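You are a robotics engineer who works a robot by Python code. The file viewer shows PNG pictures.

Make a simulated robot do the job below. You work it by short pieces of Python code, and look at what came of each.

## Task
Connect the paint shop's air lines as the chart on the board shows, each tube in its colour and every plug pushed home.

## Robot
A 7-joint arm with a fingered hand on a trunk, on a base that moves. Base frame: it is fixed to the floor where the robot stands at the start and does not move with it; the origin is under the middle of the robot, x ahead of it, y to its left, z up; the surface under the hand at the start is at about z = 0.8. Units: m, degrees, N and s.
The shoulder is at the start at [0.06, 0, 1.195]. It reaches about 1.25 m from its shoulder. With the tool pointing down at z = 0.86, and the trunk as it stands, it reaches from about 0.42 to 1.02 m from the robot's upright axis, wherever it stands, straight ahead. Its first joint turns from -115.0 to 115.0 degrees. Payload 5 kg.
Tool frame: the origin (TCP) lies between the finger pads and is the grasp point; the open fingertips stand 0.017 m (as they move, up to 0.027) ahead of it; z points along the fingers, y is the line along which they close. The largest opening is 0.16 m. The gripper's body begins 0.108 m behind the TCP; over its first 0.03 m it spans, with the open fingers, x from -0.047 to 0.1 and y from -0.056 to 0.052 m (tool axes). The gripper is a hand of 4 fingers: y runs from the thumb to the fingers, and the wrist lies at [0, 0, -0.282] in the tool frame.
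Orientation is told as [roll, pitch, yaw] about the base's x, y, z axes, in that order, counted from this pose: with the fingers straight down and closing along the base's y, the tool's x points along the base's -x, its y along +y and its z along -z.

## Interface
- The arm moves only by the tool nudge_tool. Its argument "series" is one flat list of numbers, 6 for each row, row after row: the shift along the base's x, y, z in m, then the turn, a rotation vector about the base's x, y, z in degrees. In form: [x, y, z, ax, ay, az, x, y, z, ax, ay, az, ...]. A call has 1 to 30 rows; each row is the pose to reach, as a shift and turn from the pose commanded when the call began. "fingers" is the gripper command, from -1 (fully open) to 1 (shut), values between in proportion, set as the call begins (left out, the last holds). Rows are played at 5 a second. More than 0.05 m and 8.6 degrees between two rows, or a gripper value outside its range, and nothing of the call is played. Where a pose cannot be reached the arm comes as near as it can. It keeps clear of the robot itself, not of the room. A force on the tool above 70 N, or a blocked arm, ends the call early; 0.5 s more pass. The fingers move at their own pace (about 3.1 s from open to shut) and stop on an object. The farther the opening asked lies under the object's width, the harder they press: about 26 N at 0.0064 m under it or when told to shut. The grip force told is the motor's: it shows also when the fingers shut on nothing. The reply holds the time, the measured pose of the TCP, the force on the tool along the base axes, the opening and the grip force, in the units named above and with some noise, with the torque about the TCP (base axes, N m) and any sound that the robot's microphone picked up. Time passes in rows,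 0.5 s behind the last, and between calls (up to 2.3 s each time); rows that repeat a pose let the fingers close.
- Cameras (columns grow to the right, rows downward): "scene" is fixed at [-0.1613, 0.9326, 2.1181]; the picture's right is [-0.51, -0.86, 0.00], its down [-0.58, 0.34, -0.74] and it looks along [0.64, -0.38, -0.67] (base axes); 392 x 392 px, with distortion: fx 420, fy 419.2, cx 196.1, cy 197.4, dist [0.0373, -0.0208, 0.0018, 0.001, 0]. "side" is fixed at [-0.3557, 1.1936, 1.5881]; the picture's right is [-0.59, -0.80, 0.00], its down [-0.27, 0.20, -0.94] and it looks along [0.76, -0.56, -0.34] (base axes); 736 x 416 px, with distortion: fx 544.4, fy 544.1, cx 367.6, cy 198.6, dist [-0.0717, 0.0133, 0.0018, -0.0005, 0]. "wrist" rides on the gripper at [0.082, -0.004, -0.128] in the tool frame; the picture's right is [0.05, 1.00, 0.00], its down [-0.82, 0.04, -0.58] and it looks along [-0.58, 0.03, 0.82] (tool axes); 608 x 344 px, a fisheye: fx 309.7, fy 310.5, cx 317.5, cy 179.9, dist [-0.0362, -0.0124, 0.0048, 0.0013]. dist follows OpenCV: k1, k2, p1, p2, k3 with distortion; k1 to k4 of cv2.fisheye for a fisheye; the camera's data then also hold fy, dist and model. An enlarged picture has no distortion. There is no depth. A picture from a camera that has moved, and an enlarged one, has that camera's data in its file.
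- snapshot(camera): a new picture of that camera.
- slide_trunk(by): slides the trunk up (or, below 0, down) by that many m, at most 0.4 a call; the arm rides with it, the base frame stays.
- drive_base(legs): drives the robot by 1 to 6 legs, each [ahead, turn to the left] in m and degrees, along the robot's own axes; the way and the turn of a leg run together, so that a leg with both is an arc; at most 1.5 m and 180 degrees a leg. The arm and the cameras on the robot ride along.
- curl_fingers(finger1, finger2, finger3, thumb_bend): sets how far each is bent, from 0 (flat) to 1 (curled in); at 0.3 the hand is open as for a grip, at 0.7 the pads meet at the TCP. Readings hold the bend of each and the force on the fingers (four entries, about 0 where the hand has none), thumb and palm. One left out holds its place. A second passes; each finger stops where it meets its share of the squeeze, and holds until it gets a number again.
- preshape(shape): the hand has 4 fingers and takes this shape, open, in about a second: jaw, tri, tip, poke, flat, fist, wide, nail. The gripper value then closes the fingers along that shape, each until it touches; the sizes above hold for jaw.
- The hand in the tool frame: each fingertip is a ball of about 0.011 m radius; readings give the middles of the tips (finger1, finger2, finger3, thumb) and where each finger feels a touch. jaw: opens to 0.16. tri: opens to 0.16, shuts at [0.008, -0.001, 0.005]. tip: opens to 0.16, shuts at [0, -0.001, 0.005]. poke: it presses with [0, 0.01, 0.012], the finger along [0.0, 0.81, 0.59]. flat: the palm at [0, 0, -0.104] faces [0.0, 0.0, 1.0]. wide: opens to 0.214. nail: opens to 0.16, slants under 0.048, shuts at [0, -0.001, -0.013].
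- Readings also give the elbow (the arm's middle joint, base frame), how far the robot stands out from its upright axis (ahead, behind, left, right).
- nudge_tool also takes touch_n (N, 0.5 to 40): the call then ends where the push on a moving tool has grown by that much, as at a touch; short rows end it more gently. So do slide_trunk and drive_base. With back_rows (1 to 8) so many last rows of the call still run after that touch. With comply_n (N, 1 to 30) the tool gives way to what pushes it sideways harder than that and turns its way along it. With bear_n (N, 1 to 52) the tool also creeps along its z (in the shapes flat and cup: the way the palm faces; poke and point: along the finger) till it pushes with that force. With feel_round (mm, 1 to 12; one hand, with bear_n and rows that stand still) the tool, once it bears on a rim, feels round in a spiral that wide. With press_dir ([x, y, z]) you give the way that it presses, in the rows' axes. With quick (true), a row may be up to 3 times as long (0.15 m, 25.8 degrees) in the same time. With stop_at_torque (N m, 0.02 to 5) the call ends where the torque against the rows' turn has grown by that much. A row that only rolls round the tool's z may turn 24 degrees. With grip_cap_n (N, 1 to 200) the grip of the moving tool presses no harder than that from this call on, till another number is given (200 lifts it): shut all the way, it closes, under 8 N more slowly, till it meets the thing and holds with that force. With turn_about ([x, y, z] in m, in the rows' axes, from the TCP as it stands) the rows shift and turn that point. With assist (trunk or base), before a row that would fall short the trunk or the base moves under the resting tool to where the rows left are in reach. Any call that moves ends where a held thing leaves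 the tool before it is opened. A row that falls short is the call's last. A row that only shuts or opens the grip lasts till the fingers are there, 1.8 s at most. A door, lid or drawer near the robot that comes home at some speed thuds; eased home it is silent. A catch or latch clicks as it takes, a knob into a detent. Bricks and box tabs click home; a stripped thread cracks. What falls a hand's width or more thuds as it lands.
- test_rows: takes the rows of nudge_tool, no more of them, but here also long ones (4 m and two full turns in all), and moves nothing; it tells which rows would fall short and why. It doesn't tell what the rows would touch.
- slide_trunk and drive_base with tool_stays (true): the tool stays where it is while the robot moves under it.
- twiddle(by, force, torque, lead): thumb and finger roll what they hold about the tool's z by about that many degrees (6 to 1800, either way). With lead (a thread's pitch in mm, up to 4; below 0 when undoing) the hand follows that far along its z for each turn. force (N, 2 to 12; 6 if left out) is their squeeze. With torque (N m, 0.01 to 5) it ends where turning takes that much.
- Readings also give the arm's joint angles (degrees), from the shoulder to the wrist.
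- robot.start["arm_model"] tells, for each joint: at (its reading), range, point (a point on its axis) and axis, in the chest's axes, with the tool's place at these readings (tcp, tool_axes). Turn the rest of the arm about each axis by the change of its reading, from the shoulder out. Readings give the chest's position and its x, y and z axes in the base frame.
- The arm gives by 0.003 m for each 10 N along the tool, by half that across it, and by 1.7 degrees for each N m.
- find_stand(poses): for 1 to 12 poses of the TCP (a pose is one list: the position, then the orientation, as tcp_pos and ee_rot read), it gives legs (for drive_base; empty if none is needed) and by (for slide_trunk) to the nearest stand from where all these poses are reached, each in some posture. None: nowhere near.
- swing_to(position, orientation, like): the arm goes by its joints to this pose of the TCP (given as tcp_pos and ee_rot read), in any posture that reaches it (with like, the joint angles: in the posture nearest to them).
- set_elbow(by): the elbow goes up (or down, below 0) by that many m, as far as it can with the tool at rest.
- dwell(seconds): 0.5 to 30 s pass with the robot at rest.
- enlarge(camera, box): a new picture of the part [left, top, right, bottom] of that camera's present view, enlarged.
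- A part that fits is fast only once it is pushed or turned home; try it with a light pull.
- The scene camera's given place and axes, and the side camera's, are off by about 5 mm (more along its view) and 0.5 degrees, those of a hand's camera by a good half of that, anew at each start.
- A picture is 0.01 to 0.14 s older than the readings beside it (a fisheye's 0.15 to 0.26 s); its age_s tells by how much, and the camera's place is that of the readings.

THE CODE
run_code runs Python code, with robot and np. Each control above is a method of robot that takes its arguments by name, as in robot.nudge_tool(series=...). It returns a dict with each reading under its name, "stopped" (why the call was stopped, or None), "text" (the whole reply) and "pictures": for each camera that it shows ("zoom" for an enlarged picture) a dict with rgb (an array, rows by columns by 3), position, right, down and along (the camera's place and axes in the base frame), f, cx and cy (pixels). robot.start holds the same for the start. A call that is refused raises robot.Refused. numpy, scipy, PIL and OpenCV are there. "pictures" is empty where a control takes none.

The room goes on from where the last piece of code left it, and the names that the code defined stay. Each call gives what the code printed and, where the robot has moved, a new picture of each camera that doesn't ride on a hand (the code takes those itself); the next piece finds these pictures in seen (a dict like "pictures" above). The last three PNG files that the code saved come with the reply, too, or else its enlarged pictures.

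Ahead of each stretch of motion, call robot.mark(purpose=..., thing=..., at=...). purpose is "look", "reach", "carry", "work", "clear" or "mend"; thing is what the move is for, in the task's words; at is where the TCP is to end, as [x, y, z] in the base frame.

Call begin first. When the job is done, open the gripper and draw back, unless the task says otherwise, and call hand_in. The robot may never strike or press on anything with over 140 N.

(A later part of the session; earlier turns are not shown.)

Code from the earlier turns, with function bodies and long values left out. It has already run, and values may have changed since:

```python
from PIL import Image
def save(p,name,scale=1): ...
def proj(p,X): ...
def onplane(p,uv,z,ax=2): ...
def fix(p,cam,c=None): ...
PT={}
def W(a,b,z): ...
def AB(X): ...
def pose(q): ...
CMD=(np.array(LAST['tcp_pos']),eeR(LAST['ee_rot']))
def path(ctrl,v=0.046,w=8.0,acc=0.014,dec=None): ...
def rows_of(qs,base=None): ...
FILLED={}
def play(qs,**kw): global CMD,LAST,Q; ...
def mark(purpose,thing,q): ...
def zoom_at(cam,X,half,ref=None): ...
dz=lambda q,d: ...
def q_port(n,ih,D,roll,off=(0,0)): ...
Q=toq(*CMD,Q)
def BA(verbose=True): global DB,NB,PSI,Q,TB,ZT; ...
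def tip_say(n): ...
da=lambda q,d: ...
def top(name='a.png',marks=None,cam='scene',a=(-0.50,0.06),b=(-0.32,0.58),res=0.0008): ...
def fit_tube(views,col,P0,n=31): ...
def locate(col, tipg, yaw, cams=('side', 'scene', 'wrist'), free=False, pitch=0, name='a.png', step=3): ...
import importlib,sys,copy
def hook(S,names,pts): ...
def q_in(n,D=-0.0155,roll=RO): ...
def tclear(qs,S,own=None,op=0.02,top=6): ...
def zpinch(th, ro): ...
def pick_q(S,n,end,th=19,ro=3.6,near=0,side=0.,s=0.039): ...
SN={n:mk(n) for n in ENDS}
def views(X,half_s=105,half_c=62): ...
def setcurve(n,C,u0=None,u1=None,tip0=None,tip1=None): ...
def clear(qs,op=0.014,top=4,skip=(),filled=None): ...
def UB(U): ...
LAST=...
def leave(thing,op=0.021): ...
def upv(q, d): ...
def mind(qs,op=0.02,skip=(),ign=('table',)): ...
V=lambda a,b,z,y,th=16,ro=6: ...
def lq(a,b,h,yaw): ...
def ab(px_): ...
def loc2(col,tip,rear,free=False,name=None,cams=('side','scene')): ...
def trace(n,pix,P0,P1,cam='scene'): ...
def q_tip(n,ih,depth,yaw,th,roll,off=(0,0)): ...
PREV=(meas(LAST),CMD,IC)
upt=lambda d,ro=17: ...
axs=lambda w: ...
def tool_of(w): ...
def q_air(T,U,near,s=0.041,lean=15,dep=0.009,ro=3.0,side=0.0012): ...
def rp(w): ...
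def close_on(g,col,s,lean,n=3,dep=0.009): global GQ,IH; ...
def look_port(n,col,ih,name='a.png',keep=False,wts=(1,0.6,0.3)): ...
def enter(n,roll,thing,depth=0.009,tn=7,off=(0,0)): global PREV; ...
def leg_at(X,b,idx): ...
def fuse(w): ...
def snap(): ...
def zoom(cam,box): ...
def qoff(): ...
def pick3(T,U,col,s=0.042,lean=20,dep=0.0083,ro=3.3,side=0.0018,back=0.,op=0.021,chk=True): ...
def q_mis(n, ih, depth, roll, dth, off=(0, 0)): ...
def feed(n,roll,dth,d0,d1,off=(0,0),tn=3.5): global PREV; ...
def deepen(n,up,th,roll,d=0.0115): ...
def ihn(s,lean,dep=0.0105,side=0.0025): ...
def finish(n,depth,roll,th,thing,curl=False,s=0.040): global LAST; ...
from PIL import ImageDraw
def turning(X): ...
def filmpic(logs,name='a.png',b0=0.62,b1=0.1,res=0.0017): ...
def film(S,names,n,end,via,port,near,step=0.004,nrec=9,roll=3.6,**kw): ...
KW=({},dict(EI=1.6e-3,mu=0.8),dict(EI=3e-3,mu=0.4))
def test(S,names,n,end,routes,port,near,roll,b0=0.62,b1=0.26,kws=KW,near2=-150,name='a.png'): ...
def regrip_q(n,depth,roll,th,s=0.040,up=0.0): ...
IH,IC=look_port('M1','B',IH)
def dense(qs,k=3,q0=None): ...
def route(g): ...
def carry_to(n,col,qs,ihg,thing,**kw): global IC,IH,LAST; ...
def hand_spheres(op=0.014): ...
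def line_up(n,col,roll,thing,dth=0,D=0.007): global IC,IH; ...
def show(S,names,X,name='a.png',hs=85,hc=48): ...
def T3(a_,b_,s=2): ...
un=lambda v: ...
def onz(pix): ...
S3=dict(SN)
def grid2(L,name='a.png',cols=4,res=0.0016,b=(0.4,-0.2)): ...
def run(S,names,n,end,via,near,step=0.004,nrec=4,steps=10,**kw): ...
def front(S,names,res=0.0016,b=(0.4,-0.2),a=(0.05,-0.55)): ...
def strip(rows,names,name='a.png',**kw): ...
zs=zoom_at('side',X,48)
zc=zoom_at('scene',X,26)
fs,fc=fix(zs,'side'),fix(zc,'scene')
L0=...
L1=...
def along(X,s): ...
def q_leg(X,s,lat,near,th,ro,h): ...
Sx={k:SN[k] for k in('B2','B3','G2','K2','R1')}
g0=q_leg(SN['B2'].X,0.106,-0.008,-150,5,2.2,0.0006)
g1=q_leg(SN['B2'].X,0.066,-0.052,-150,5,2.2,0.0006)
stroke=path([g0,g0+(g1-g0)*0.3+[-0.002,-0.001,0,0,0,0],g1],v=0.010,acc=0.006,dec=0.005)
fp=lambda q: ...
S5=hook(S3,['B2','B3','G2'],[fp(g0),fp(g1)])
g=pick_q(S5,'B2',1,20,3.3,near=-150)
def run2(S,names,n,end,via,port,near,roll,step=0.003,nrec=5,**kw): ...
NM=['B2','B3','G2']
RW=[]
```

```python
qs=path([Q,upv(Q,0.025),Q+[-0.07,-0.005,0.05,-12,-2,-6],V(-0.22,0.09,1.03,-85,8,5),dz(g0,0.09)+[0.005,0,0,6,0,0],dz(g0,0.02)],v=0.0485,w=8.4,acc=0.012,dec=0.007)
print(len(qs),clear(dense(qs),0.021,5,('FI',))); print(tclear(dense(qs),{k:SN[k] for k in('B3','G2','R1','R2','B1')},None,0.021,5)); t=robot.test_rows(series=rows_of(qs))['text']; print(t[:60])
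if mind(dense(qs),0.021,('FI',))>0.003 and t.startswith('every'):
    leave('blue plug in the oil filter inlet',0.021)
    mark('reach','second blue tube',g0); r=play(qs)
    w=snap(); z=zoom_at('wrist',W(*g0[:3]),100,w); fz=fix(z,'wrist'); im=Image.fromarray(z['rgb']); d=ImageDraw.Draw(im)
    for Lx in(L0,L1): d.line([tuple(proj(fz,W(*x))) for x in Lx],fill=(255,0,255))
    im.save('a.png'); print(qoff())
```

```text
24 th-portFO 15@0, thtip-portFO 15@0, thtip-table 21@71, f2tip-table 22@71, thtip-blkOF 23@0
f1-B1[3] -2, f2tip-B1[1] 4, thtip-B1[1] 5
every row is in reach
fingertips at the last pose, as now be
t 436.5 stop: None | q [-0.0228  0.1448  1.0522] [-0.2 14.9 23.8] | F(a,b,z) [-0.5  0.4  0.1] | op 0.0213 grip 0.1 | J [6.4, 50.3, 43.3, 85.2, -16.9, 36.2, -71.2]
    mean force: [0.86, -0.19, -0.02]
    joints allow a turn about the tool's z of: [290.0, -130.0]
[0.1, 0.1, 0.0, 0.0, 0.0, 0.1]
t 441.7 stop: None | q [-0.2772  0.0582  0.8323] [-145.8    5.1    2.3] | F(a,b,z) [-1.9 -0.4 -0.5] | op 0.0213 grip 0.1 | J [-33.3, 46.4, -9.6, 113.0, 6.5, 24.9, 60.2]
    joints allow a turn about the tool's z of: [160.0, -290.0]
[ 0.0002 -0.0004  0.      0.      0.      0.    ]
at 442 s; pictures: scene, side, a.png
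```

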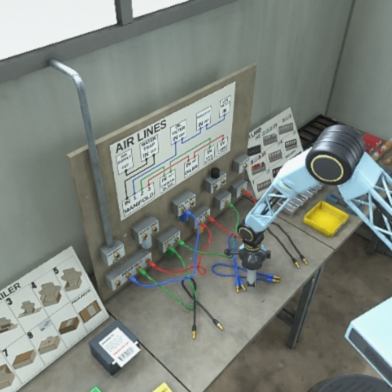

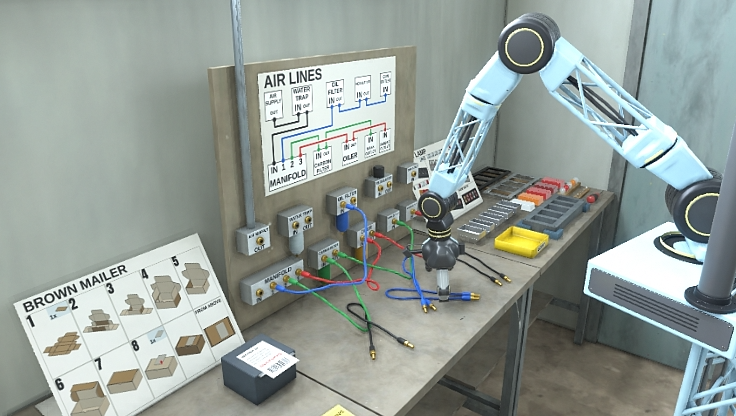

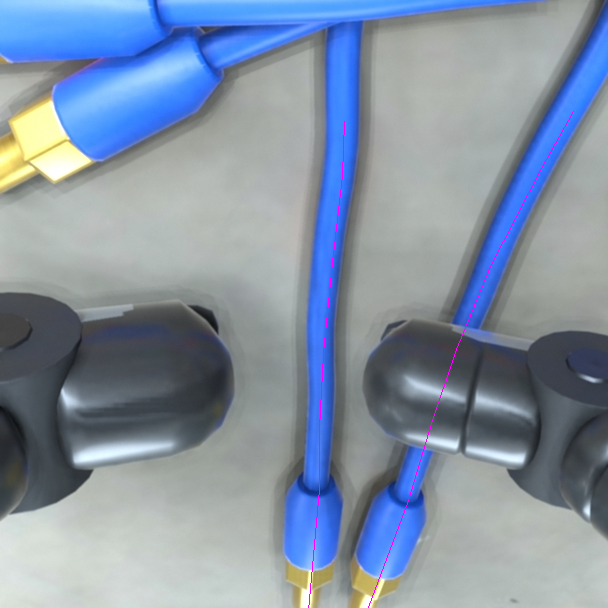

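```python
print(LAST['fingertips'])
g0=g0+[-0.0011,0.0017,0,0,0,0]; g1=g1+[-0.002,0.004,0,0,0,0]
T1=W(*L1[0]); U1=un(W(*L1[0])-W(*L1[1]))
hov=dz(q_air(T1,U1,-150,s=0.042,lean=20,dep=0.0083,ro=3.3,side=0.0018),0.027)
q2=path([Q,dz(g0,0.003),g0,g0+(g1-g0)*0.1,g0+(g1-g0)*0.4+[-0.002,-0.001,0,0,0,0],g1],v=0.011,acc=0.006,dec=0.005)
q3=path([g1,dz(g1+(g0-g1)*0.03,0.02),dz(g1+(hov-g1)*0.15,0.03),dz(hov,0.004),hov],v=0.025,w=6,acc=0.01,dec=0.008)
print(len(q2),len(q3),clear(dense(q2+q3),0.021,3),'|',tclear(dense(q2+q3),{k:SN[k] for k in('B3','G2','K2','R1')},None,0.021,4))
mark('work','second blue tube, to part its two plugs',g1)
r=play(q2); print(r['finger forces'])
if not r['stopped']:
    mark('reach','blue plug',dz(hov,-0.027)); r=play(q3)
    T,U,H=locate('B',AB(T1),-153,cams=('wrist','side'),free=True)
    w=snap(); save(w,'b.png',2)
```

```text
[[0.0302, 0.1246, -0.0153], [-0.0008, 0.0216, -0.0121], [-0.03, 0.1229, -0.0147], [0.0003, -0.0234, -0.014]]
9 7 thtip-table 1@11, f2tip-table 2@11, f1-table 4@11 | th-B3[21] 9, thtip-B3[21] 10
t 443.8 stop: None | q [-0.3352  0.0782  0.8122] [-149.9    5.     2.5] | F(a,b,z) [0.3 0.1 1.1] | op 0.0212 grip 0.1 | J [-36.7, 46.1, -9.5, 120.2, 9.7, 18.5, 64.4]
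    touch: [-, -, -, [0.0001, -0.0244, -0.0009]]
    joints allow a turn about the tool's z of: [160.0, -310.0]
[0.0, 0.0, 0.0, 0.1, 0.3, 0.1]
t 445.6 stop: None | q [-0.3192 -0.0049  0.8438] [-153.    19.2    3.4] | F(a,b,z) [-0.  -0.7  0.6] | op 0.0214 grip 0.0 | J [-36.3, 48.5, -17.4, 111.0, 5.1, 39.0, 65.5]
    joints allow a turn about the tool's z of: [150.0, -290.0]
B tip [-0.3763 -0.0425  0.8067] yaw -148.8 pitch -0.6 score 967
at 446 s; pictures: scene, side, a.png, b.png
```

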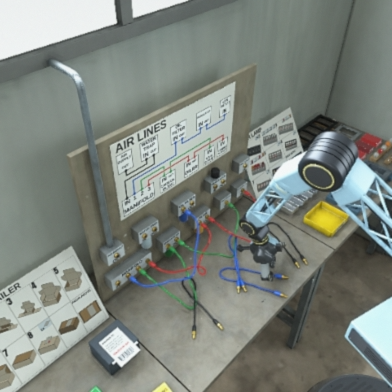

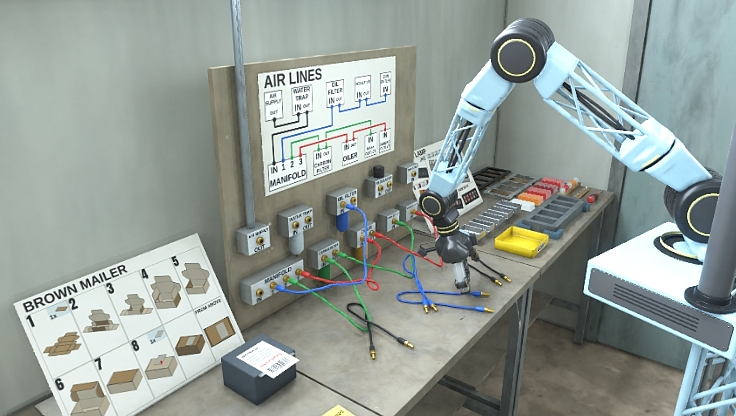

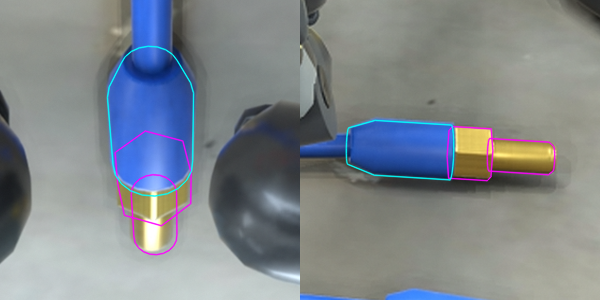

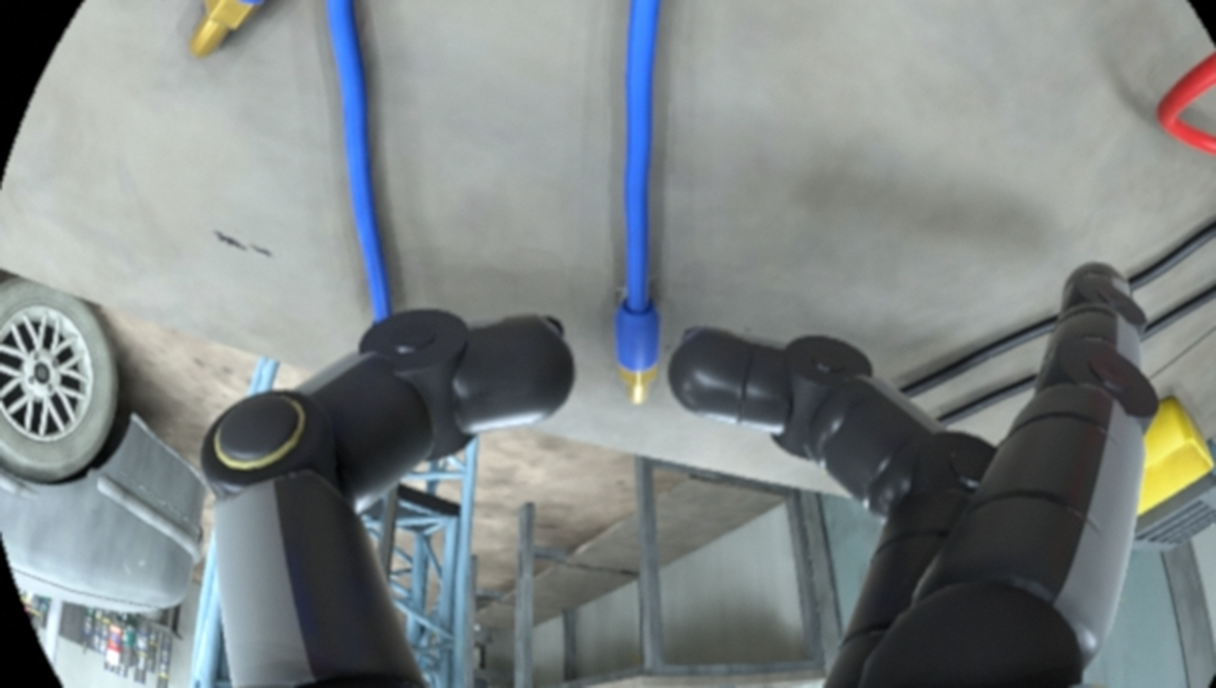

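```python
Pr=(T,U); _=top('t0.png')
```

```text
at 446 s; pictures: t0.png
```

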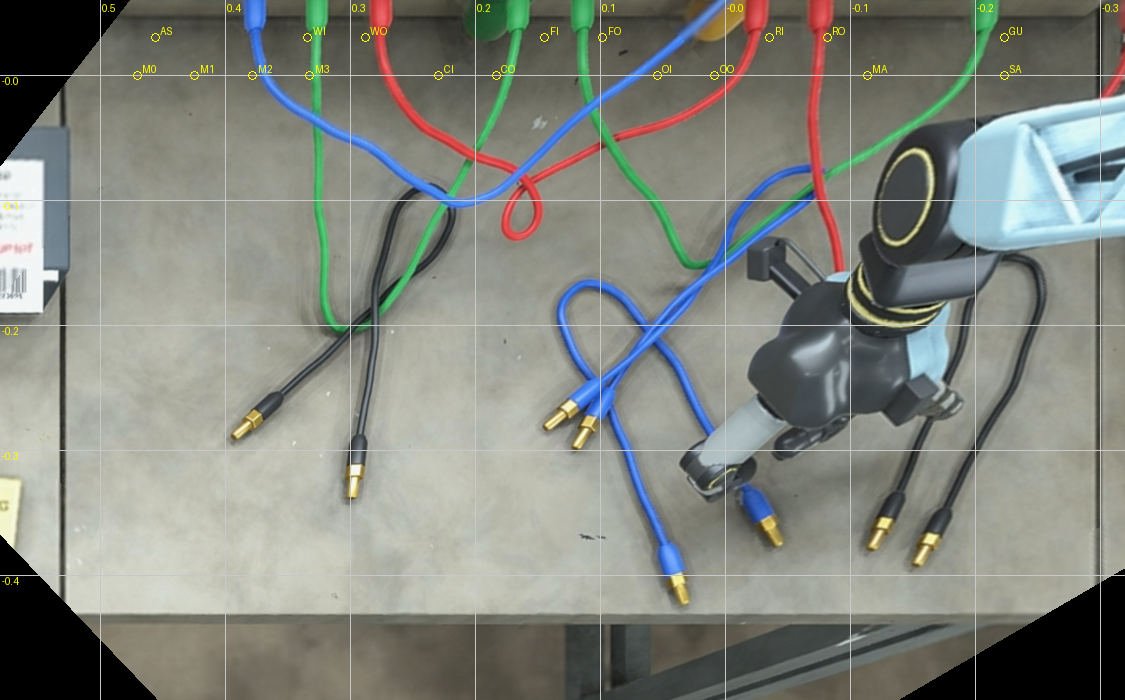

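```python
Pl=loc2('B',(685,603),(668,545))
trace('B2',[(651,510,4),(635,470,3),(620,430,3),(605,400,3),(585,370,3),(568,340,3),(561,315,3),(570,293,3),(590,283,3),(615,291,3),(640,317,3),(662,342,3),(680,365,3),(695,400,3),(712,435,3),(730,465,5)],Pl,Pr)
S5=dict(S3); S5['B2']=SN['B2']; RW=[]
via=[(-0.345,-0.07,0.86,-135),(-0.33,-0.15,0.98,-100),(-0.30,-0.09,1.22,-50),(-0.30,-0.02,1.35,-8),(-0.22,0.06,1.14,5,12)]
for kw in KW:
    S_,F=run2(S5,['B2','B3','G2'],'B2',1,via,'FO',-150,22,nrec=7,**kw); RW.append(F)
strip(RW,['B2','B3','G2','K2','R1'],res=0.0026,b=(0.27,-0.28))
ihg=ihn(0.041,11); pre=q_port('FO',ihg,0.015,22)
def route(g): return path([g,dz(g,0.025),V(-0.345,-0.07,0.86,-135,19,3),V(-0.33,-0.15,0.98,-100,18,3),V(-0.30,-0.09,1.22,-50,16,4),V(-0.30,-0.02,1.35,-8,14,6),V(-0.22,0.06,1.14,5,12,14),da(pre,-0.04),pre],v=0.0492,w=8.4,acc=0.02,dec=0.012)
g=q_air(*Pr,-150,s=0.042,lean=21,dep=0.0083,ro=3.3,side=0.0018); qs=route(g); print(len(qs),clear(dense(qs[1:],q0=qs[0]),0.006,4),tclear(g,{k:SN[k] for k in('B2','K2','R1')},('B2',1),0.021)); print(robot.test_rows(series=rows_of(qs[:30]))['text'][:60])
```

```text
B tip [-0.4233  0.0325  0.8064] yaw -159.8 pitch -1.1 score 1010
B2 len 0.457
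pull [0.5 0.7 0.7 0.6 0.6 0.8 0.8 0.8 0.8 0.6 0.6 0.6 0.6 1.9] max 1.9
30 turn 35 tip [-0.3218 -0.0276  0.8049] rear z 0.816 yaw -145 | thtip-table 1@0, f1-table 2@0 | f1-R1[11] 6
pull [0.5 0.7 0.8 0.6 0.6 0.7 0.8 0.8 0.7 0.6 0.6 0.6 0.6 2. ] max 2.0
30 turn 29 tip [-0.3415 -0.0261  0.8048] rear z 0.811 yaw -151 | thtip-table 1@0, f1-table 2@0 | 
pull [0.5 0.6 0.6 0.6 0.7 0.8 0.8 0.8 0.8 0.8 0.6 0.6 0.6 1.9] max 1.9
30 turn 56 tip [-0.2651 -0.0584  0.8049] rear z 0.821 yaw -124 | thtip-table 1@0, f1-table 2@0 | f1-R1[14] -4, f3-R1[9] 11
28 f1-table 0@0, f2-tubeFI 19@80, f2tip-tubeFI 20@80, f3-table 21@0 
every row is in reach
fingertips at the last pose, as now be
at 446 s; pictures: scene, side, a.png
```

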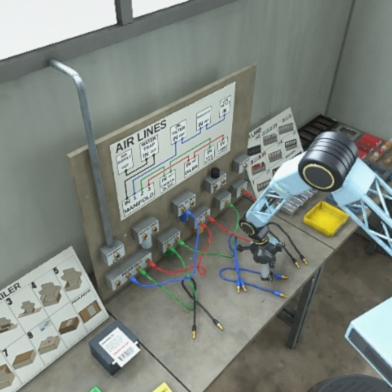

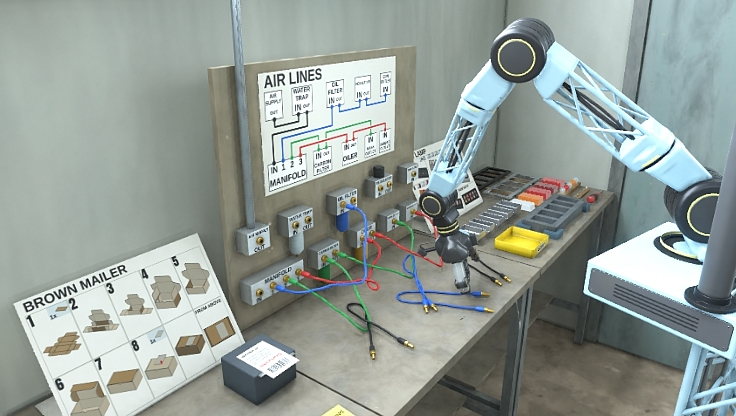

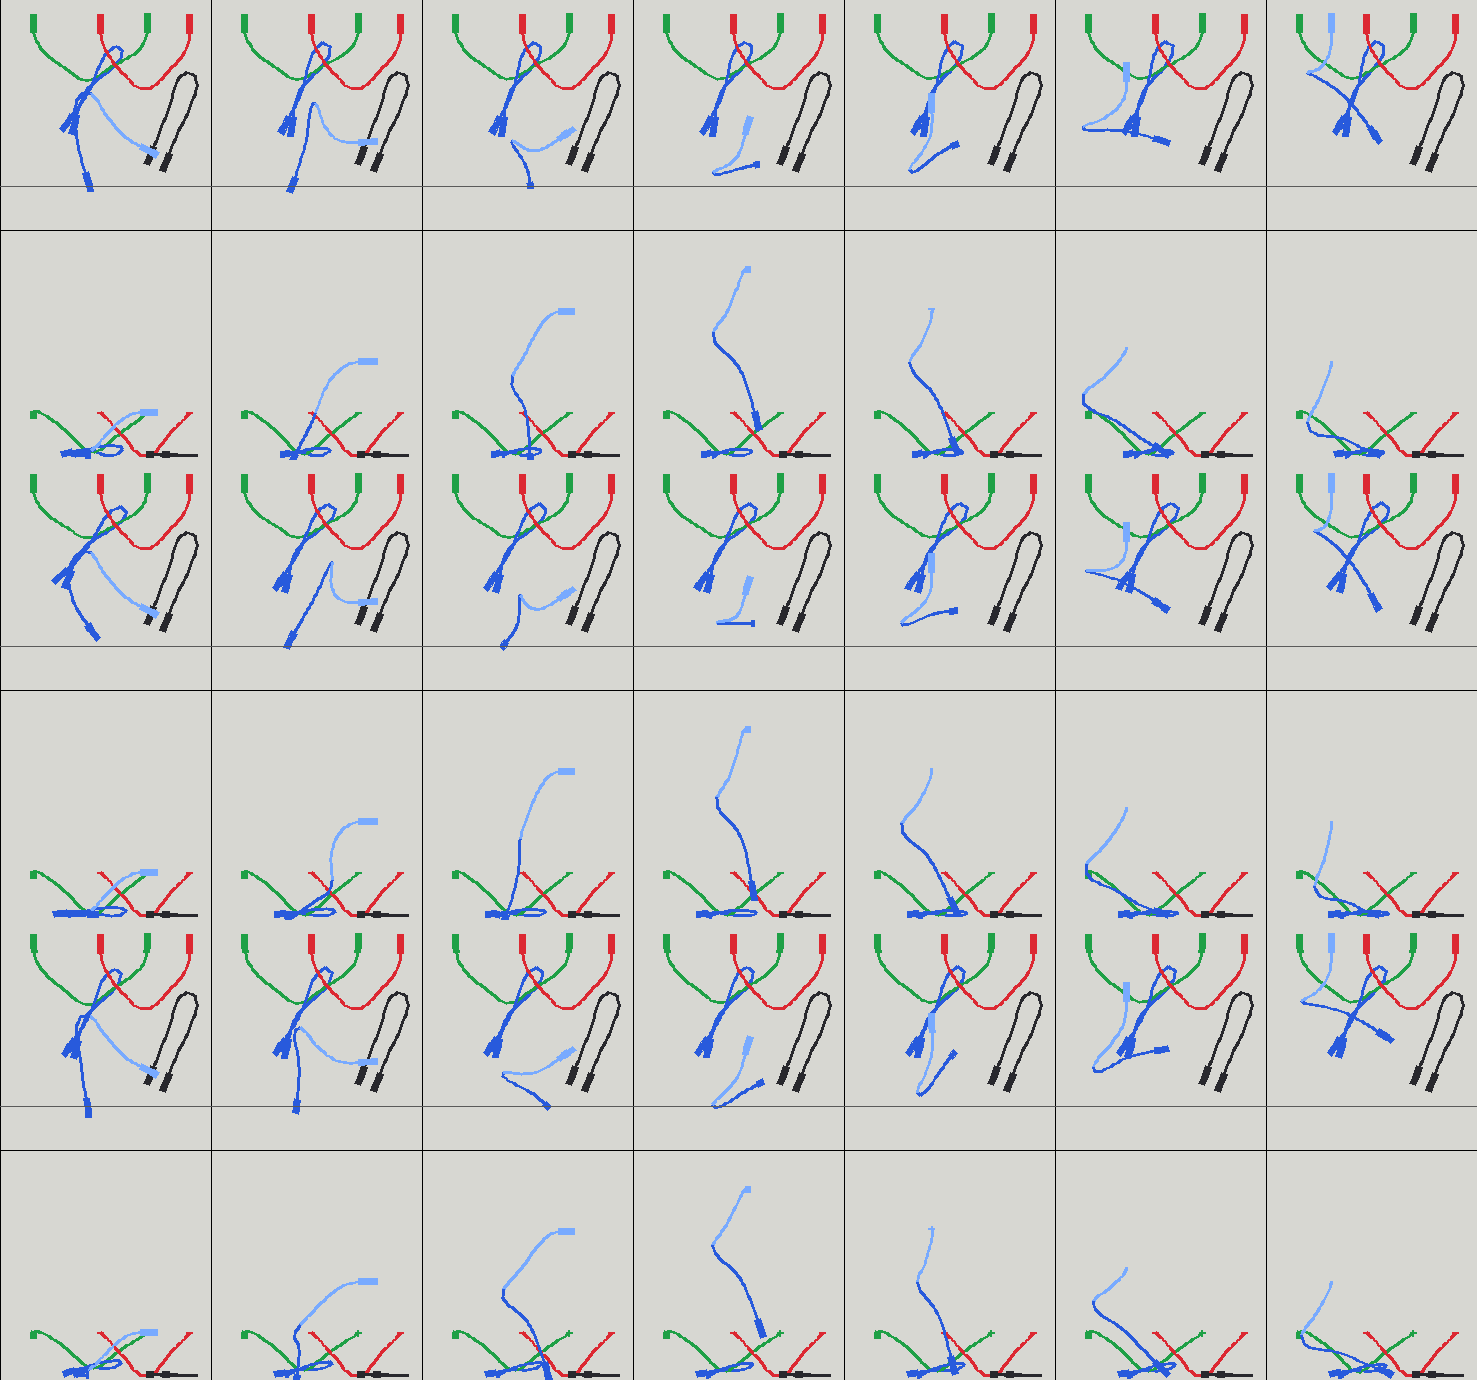

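```python
r=pick3(Pr[0],Pr[1],'B',s=0.042,lean=21,dep=0.0083,ro=3.8)
```

```text
grasp [  -0.3393   -0.0216    0.8155 -148.7891   20.4332    3.8   ] f1-table 2@7, thtip-table 3@7, f2tip-table 5@7, th-table 7@7
t 447.5 stop: None | q [-0.3395 -0.0224  0.8158] [-149.2   20.4    3.7] | F(a,b,z) [-0.  -0.1  0. ] | op 0.0214 grip 0.1 | J [-35.9, 50.7, -17.4, 113.4, 3.3, 34.8, 63.2]
    joints allow a turn about the tool's z of: [160.0, -290.0]
[0.1, 0.0, 0.1, 0.0, 0.0, 0.0]
t 449.5 stop: None | q [-0.3398 -0.0217  0.8166] [-149.1   20.2    4.3] | F(a,b,z) [ 0.2 -1.2  3.4] | op 0.0034 grip 25.7 | J [-36.5, 50.6, -17.8, 113.6, 3.2, 34.4, 63.7]
    mean force: [0.5, -0.55, 1.11]
    touch: [[0.0326, 0.1143, 0.0021], [-0.0017, 0.0048, -0.0018], -, [-0.0031, -0.0082, -0.0017]]
    joints allow a turn about the tool's z of: [160.0, -290.0]
[3.8, 20.3, 0.0, 0.0, 20.7, 0.0] [0.0005, 0.012, -0.0114] [0.0001, -0.0168, -0.0137]
in hand: s 44.4 depth 10.2 side 3.2 | lean 20.8 skew -1.7 | score 298 [ 2.2 -3.  -1.4  1.7 -1.8 86.9]
at 449 s; pictures: scene, side, a.png
```

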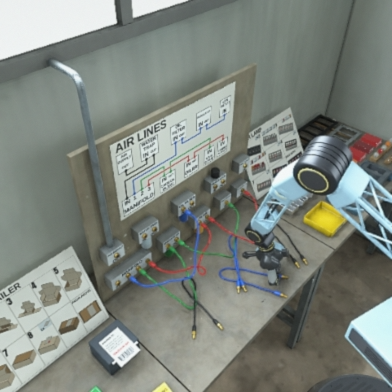

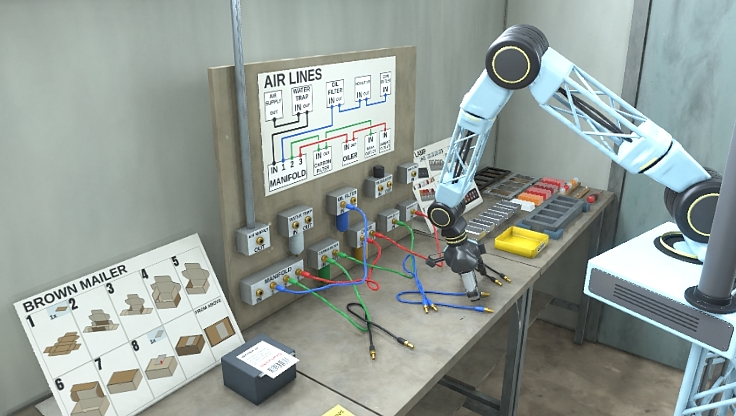

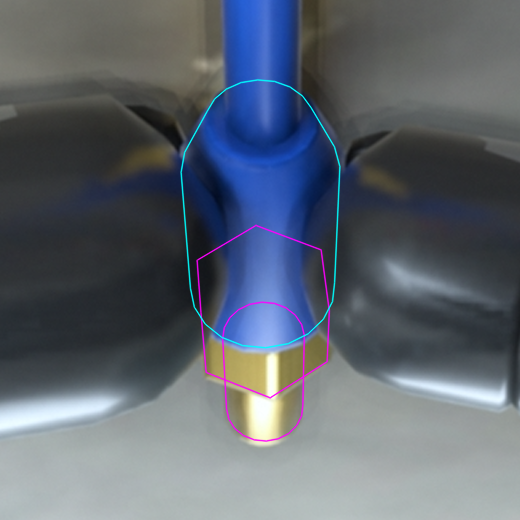

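```python
pre=q_port('FO',ihg,0.013,22)
def route(g): return path([g,dz(g,0.02),V(-0.35,-0.08,0.85,-135,19,4),V(-0.33,-0.16,0.97,-100,18,3),V(-0.31,-0.10,1.22,-50,16,4),V(-0.315,-0.035,1.35,-8,14,6),V(-0.22,0.055,1.14,5,12,14),da(pre,-0.04),pre],v=0.0492,w=8.4,acc=0.02,dec=0.012)
qs=route(Q.copy()); print(len(qs))
if len(qs)<=29: r=carry_to('FO','B',qs,ihg,'second blue tube to the oil filter outlet')
```

```text
28
t 455.7 stop: None | q [-0.0543  0.0965  1.062 ] [ 0.1 10.9 22. ] | F(a,b,z) [-0.9 -0.6 -0.4] | op 0.0038 grip 11.3 | J [-12.9, 40.2, 6.3, 87.6, 25.9, 43.3, -104.4]
    touch: [-, [-0.0001, 0.0049, -0.0028], -, [0.0003, -0.0077, -0.002]]
    joints allow a turn about the tool's z of: [300.0, -120.0]
[0.1, 9.8, 0.0, 0.0, 10.0, 0.0]
reg ['FO', 'RI', 'RO'] mm [ 1.3 -0.5  1.6] deg [-0.03 -0.17  0.  ] res 1.6
in hand: s 40.2 depth 9.6 side 2.9 | lean 10.2 skew -1.7 | score 449 [-0.6 -0.4  0.9  1.7  0.8 46. ]
tip from port (a,b,z) mm [-12.7   2.1   1. ] yaw 1.3 pitch 1.3 | tool seen - cmd mm [ 0.9  1.9 -0.6]
at 456 s; pictures: scene, side, a.png
```

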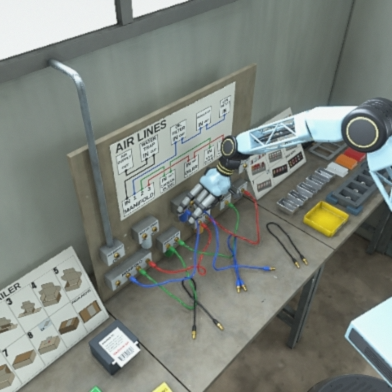

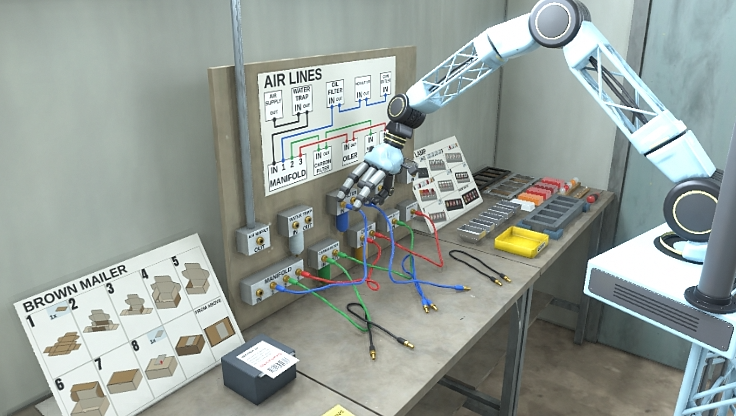

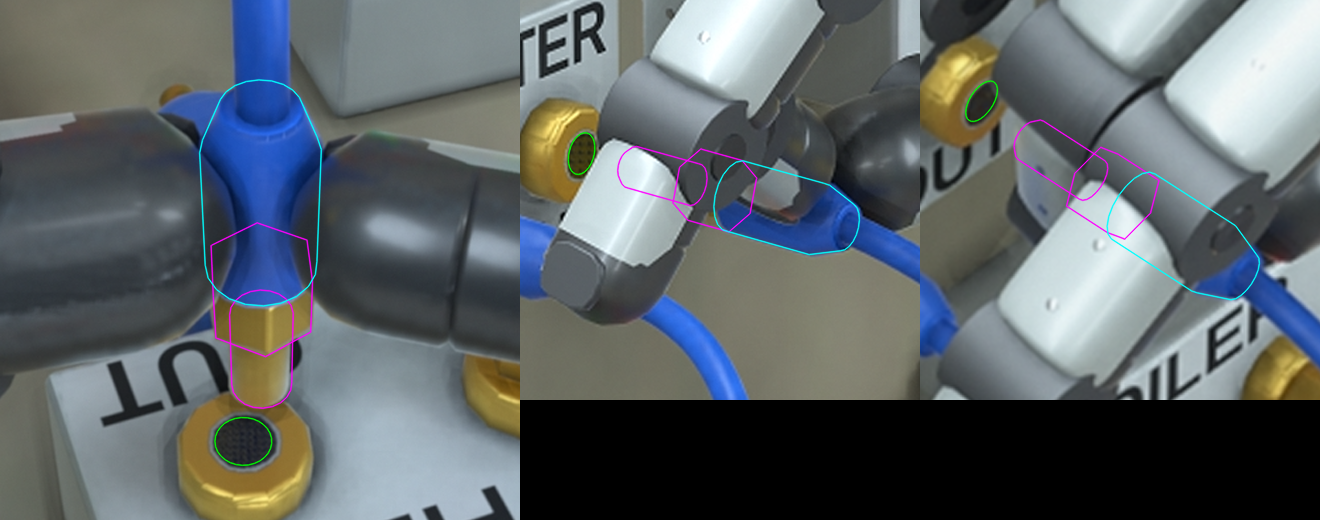

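```python
def feed2(n,roll,thing,dth=-0.5,creep=0.0014,d1=0.0135,tn=7.5):
    global PREV
    PREV=(tool_of(snap()),CMD,IC); ro=np.radians(roll); off=(creep*np.sin(ro),-creep*np.cos(ro))
    D0=(PT[n]-(CMD[0]+CMD[1]@IC[0]))@NB; q=lambda d:q_mis(n,IC,d,roll,dth,off)
    ds=[-0.006,-0.004,-0.002,-0.0003]+list(np.arange(0.0015,d1+1e-6,0.002)); qs=[q(d) for d in ds]
    if D0>0.010: qs=[q(-(D0+0.006)/2)*0.7+0.3*da(Q,(D0-0.006)/2)]+qs
    print('D0 %.4f'%D0,len(qs),clear(qs,0.006,3,skip=(n,)))
    if mind(qs,0.006,(n,))<0.001: print('NOT MOVED'); return None
    mark('work',thing,q_port(n,IC,-0.0155,roll))
    r=play(qs,touch_n=tn,fingers=1.0); print(r['finger forces']); tip_say(n)
    w=snap(); save(zoom_at('wrist',PT[n]-NB*0.008,50,w),'b.png',1); return r
r=feed2('FO',22,'blue plug into the oil filter outlet')
```

```text
D0 0.0127 12 f3-blkOF 12@11, f2-plugFI 15@10, f2tip-plugFI 15@8
t 459.7 stop: stopped in row 12: the force on the tool changed by as much as was asked; the commanded pose now lies on the row's line, as far along as the tool got | q [-0.0312  0.0954  1.0596] [-1.6  9.4 22.1] | F(a,b,z) [-3.1  1.6  1.7] | op 0.0032 grip 25.5 | J [-13.8, 43.1, 5.3, 82.0, 24.7, 46.9, -101.2]
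    touch: [-, [-0.0015, 0.0046, -0.0023], -, [0.0014, -0.0093, -0.0016]]
    joints allow a turn about the tool's z of: [290.0, -120.0]
    stopped in row 12: the force on the tool changed by as much as was asked; the commanded pose now lies on the row's line, as far along as the tool got
[0.0, 21.7, 0.1, 0.0, 20.4, 0.0]
   tip by readings mm [ 9.8 -0.2 -1.2] yaw 0.2 pitch -0.1
at 460 s; pictures: scene, side, b.png
```

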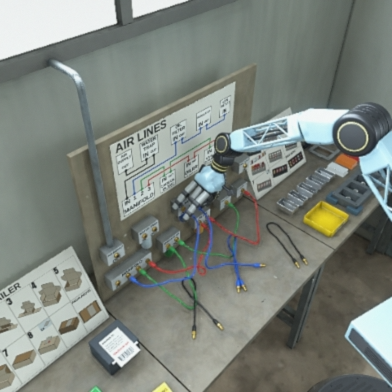

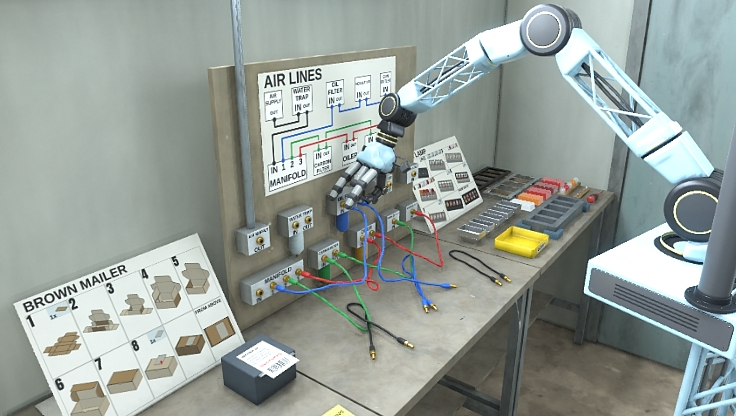

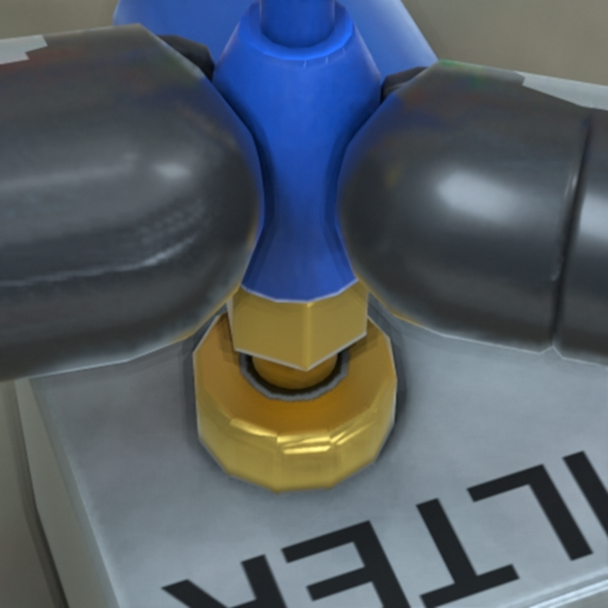

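```python
r=finish('FO',0.010,24,14,'blue plug in the oil filter outlet')
_=top('t0.png')
```

```text
offset [ 0.9  1.8 -0.7]
f2tip-plugFI 7@0, f2-plugFI 8@0, f2tip-tubeFI 11@0 | home f2-plugFI 7@0, f2tip-plugFI 8@0, f3-blkOF 13@0
t 462.4 stop: None | q [-0.0281  0.0987  1.0511] [-0.4 13.8 23.8] | F(a,b,z) [-0.3  0.1 -1.2] | op 0.0201 grip 0.0 | J [-11.6, 42.5, 8.1, 85.7, 27.5, 40.4, -105.4]
    joints allow a turn about the tool's z of: [300.0, -120.0]
t 464.0 stop: None | q [-0.0278  0.0986  1.0507] [-0.2 13.7 23.8] | F(a,b,z) [-0.4  0.2  0.4] | op 0.008 grip 25.8 | J [-11.6, 42.5, 8.1, 85.7, 27.5, 40.4, -105.4]
    mean force: [0.19, 0.36, 0.0]
    touch: [-, [0.0004, 0.0048, -0.0116], -, [0.0008, -0.0082, -0.0133]]
    joints allow a turn about the tool's z of: [300.0, -120.0]
[0.0, 21.4, 0.0, 0.0, 20.8, 0.0] [0.0, 0.0137, -0.0127] [-0.0012, -0.0169, -0.0152]
t 465.9 stop: None | q [-0.0219  0.0981  1.0505] [-0.3 13.7 23.8] | F(a,b,z) [-21.6  -0.2  -0.1] | op 0.0082 grip 26.0 | J [-11.8, 43.4, 7.9, 84.0, 27.0, 41.1, -104.8]
    touch: [-, [-0.0003, 0.006, -0.0128], -, [0.0008, -0.0079, -0.0129]]
    joints allow a turn about the tool's z of: [300.0, -120.0]
    heard: snap
[0.1, 23.3, 0.0, 0.0, 23.2, 0.0]
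t 466.8 stop: None | q [-0.0221  0.0994  1.0508] [-0.1 13.9 23.8] | F(a,b,z) [7.4 1.1 0.8] | op 0.0077 grip 26.1 | J [-11.5, 42.9, 8.2, 84.7, 27.0, 40.7, -105.0]
    touch: [-, [-0.0001, 0.0061, -0.0121], -, [0.0007, -0.0072, -0.0134]]
    joints allow a turn about the tool's z of: [300.0, -120.0]
SNAPPED
at 467 s; pictures: scene, side, b.png, t0.png
```

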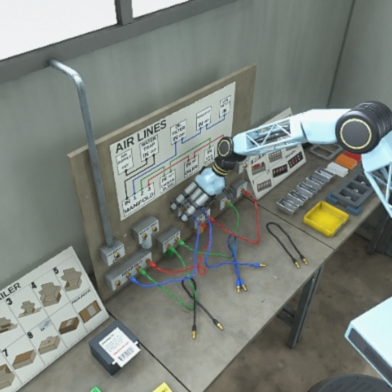

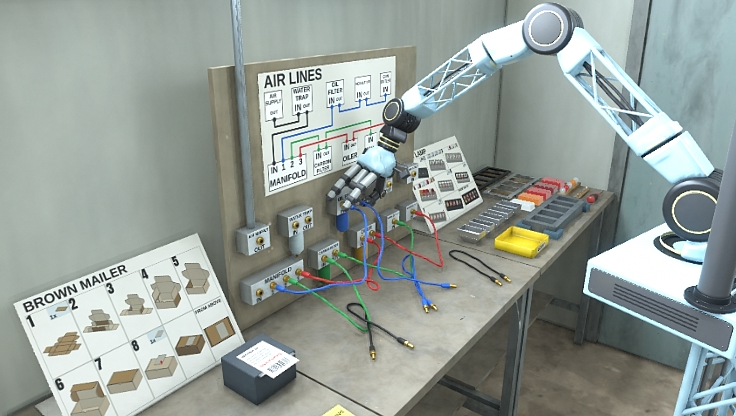

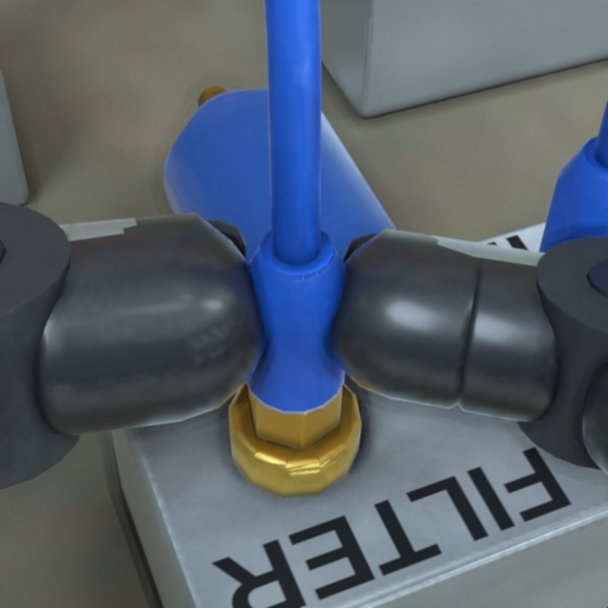

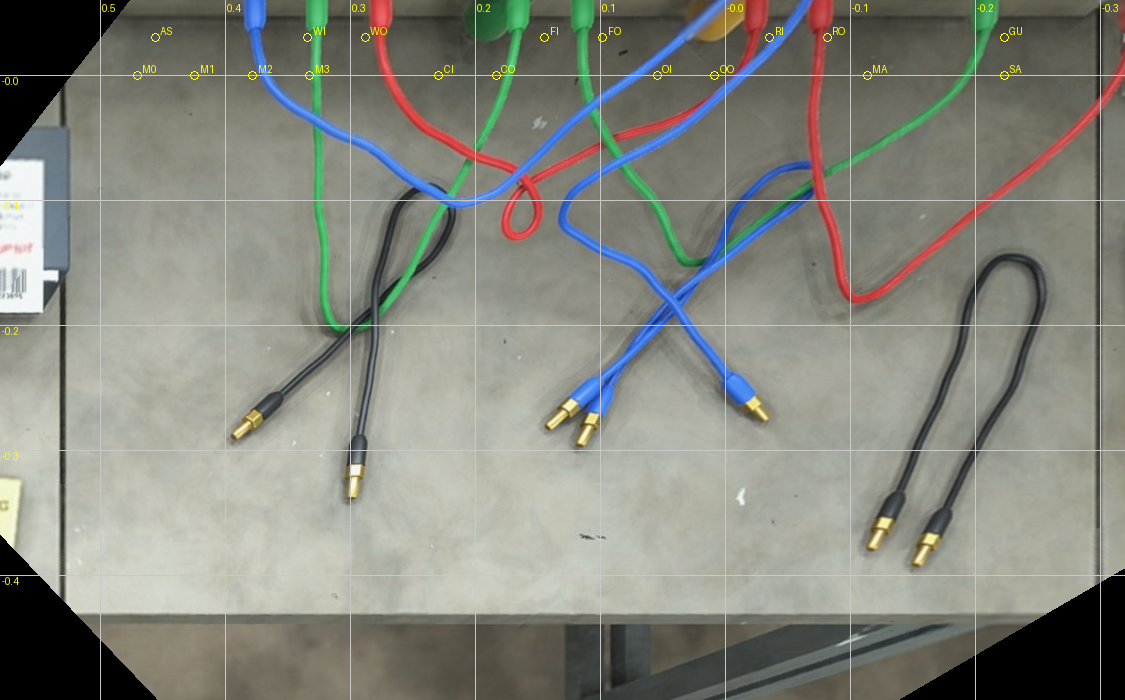

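```python
FILLED['FO']='B'
t_=np.array(ab((767,419))); T,U,H=locate('B',(t_[0],t_[1],0.805),-137,cams=('side','scene'),free=True,pitch=-22,name='b.png')
X=W(-0.2,-0.03,0.84); zs=zoom_at('side',X,60); zc=zoom_at('scene',X,36); save(zs,'a.png'); save(zc,'c.png',2)
```

```text
B tip [-0.2741 -0.0341  0.8034] yaw -126.4 pitch -13.5 score 913
at 467 s; pictures: b.png, a.png, c.png
```

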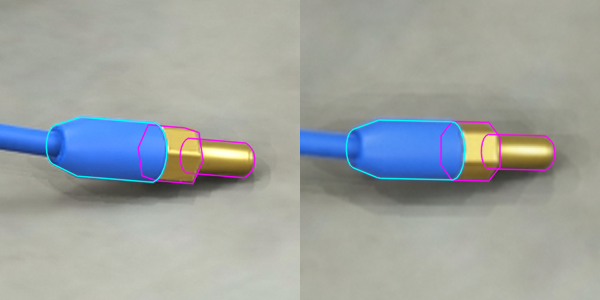

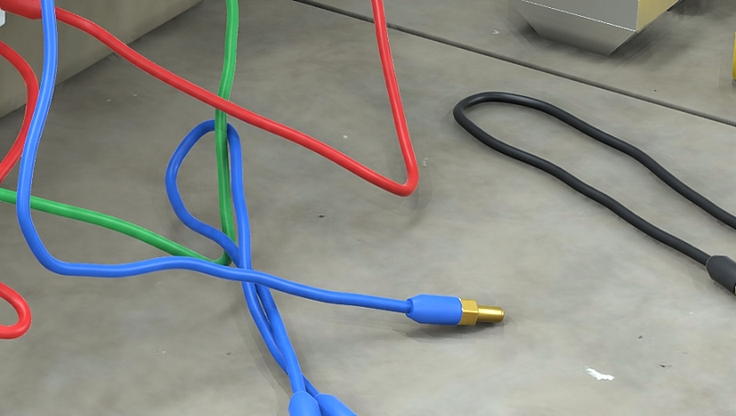

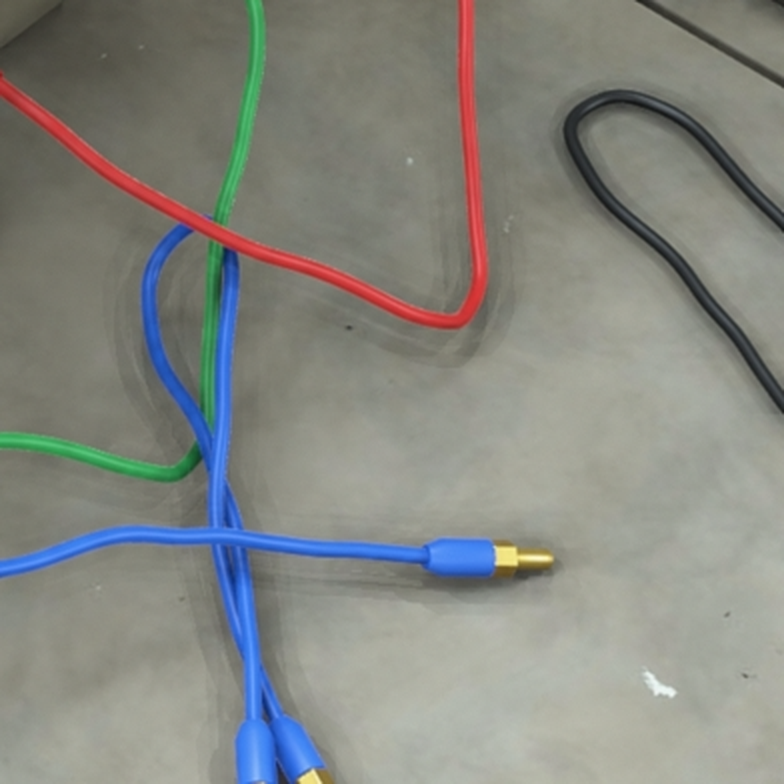

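```python
Pr=(T,U); fs,fc=fix(zs,'side'),fix(zc,'scene')
Rb=T3((407,191),(456,322))
print(np.round(SN['R1'].X[8:16],3))
def refit_sn(n,S,col,P0=None,P1=None,hs=110,hc=66):
    P=[W(*x) for x in S[n].X[1:-1]]
    if P0 is not None: P[0]=P0[0]-P0[1]*0.05
    if P1 is not None: P[-1]=P1[0]-P1[1]*0.05
    C=fit_tube(views(np.mean(P,axis=0),hs,hc),col,P); SN[n]=copy.deepcopy(S[n]); X=S[n].X
    u0=UB(P0[1]) if P0 else un(X[0]-X[1]); u1=UB(P1[1]) if P1 else un(X[-1]-X[-2])
    setcurve(n,C,u0,u1,AB(P0[0]) if P0 else X[0],AB(P1[0]) if P1 else X[-1])
refit_sn('R1',SN,'R'); print(np.round(SN['R1'].X[8:16],3))
S_,F=run2(S5,['B2','B3','G2'],'B2',1,via,'FO',-150,22,nrec=7,EI=2.6e-3,mu=0.45)
SN['B2']=S_['B2']; X=SN['B2'].X.copy(); d0=AB(T)-X[0]; d1=AB(T-U*0.05)-X[1]; X[0]+=d0; X[1:12]+=d1*np.linspace(1,0,11)[:,None]; SN['B2'].set(X)
show(SN,['R1','B2','B1'],W(-0.15,0.02,0.9),hs=110,hc=62)
for ro in(4,7,10,13):
    g=q_air(T,U,-126,s=0.042,lean=21,dep=0.0083,ro=ro,side=0.0018); print(ro,g,tclear(g,SN,('B2',0),0.021,4),'| shut:',tclear(g,SN,('B2',0),0.006,3),'|',clear(g,0.021,2))
```

```text
[-0.1876 -0.0905  0.8205] 0.0013
[[-0.155 -0.15   0.831]
 [-0.169 -0.137  0.815]
 [-0.18  -0.12   0.803]
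 [-0.18  -0.096  0.805]
 [-0.171 -0.078  0.818]
 [-0.158 -0.066  0.834]
 [-0.144 -0.054  0.85 ]
 [-0.131 -0.04   0.864]]
R length 0.446 z mm [114, 112, 108, 103, 97, 90, 81, 72, 63, 52, 42, 32, 24, 18, 15, 15, 18, 24, 32, 40, 49, 57, 65, 72, 80, 88, 95, 102, 108, 112, 114]
[[-0.15  -0.146  0.835]
 [-0.164 -0.133  0.821]
 [-0.178 -0.115  0.814]
 [-0.184 -0.094  0.819]
 [-0.179 -0.075  0.831]
 [-0.167 -0.06   0.844]
 [-0.152 -0.046  0.857]
 [-0.137 -0.032  0.867]]
pull [0.5 0.7 0.6 0.6 0.6 0.8 0.8 0.8 0.8 0.7 0.6 0.6 0.6 1.9] max 1.9
30 turn 40 tip [-0.3052 -0.0262  0.8049] rear z 0.818 yaw -140 | thtip-table 1@0, f1-table 2@0 | f1-R1[12] -7
4 [  -0.2506   -0.0032    0.8213 -126.4163    7.4676    4.    ] f1-R1[14] -3, f3-R1[11] 6 | shut: f3-R1[11] -12, f1-R1[14] -3 | thtip-table 8@0, f2tip-table 11@0
7 [  -0.2514   -0.0026    0.8213 -126.4163    7.4676    7.    ] f1-R1[14] -4, f3-R1[12] 9 | shut: f3-R1[11] -9, f1-R1[14] -4 | thtip-table 7@0, th-table 10@0
10 [  -0.2521   -0.002     0.8213 -126.4163    7.4676   10.    ] f1-R1[14] -7 | shut: f1-R1[14] -7, f3-R1[11] -4 | thtip-table 6@0, th-table 8@0
13 [  -0.2529   -0.0015    0.8212 -126.4163    7.4676   13.    ] f1-R1[14] -7 | shut: f1-R1[14] -7, f3-R1[12] -0 | thtip-table 5@0, th-table 5@0
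at 467 s; pictures: a.png
```

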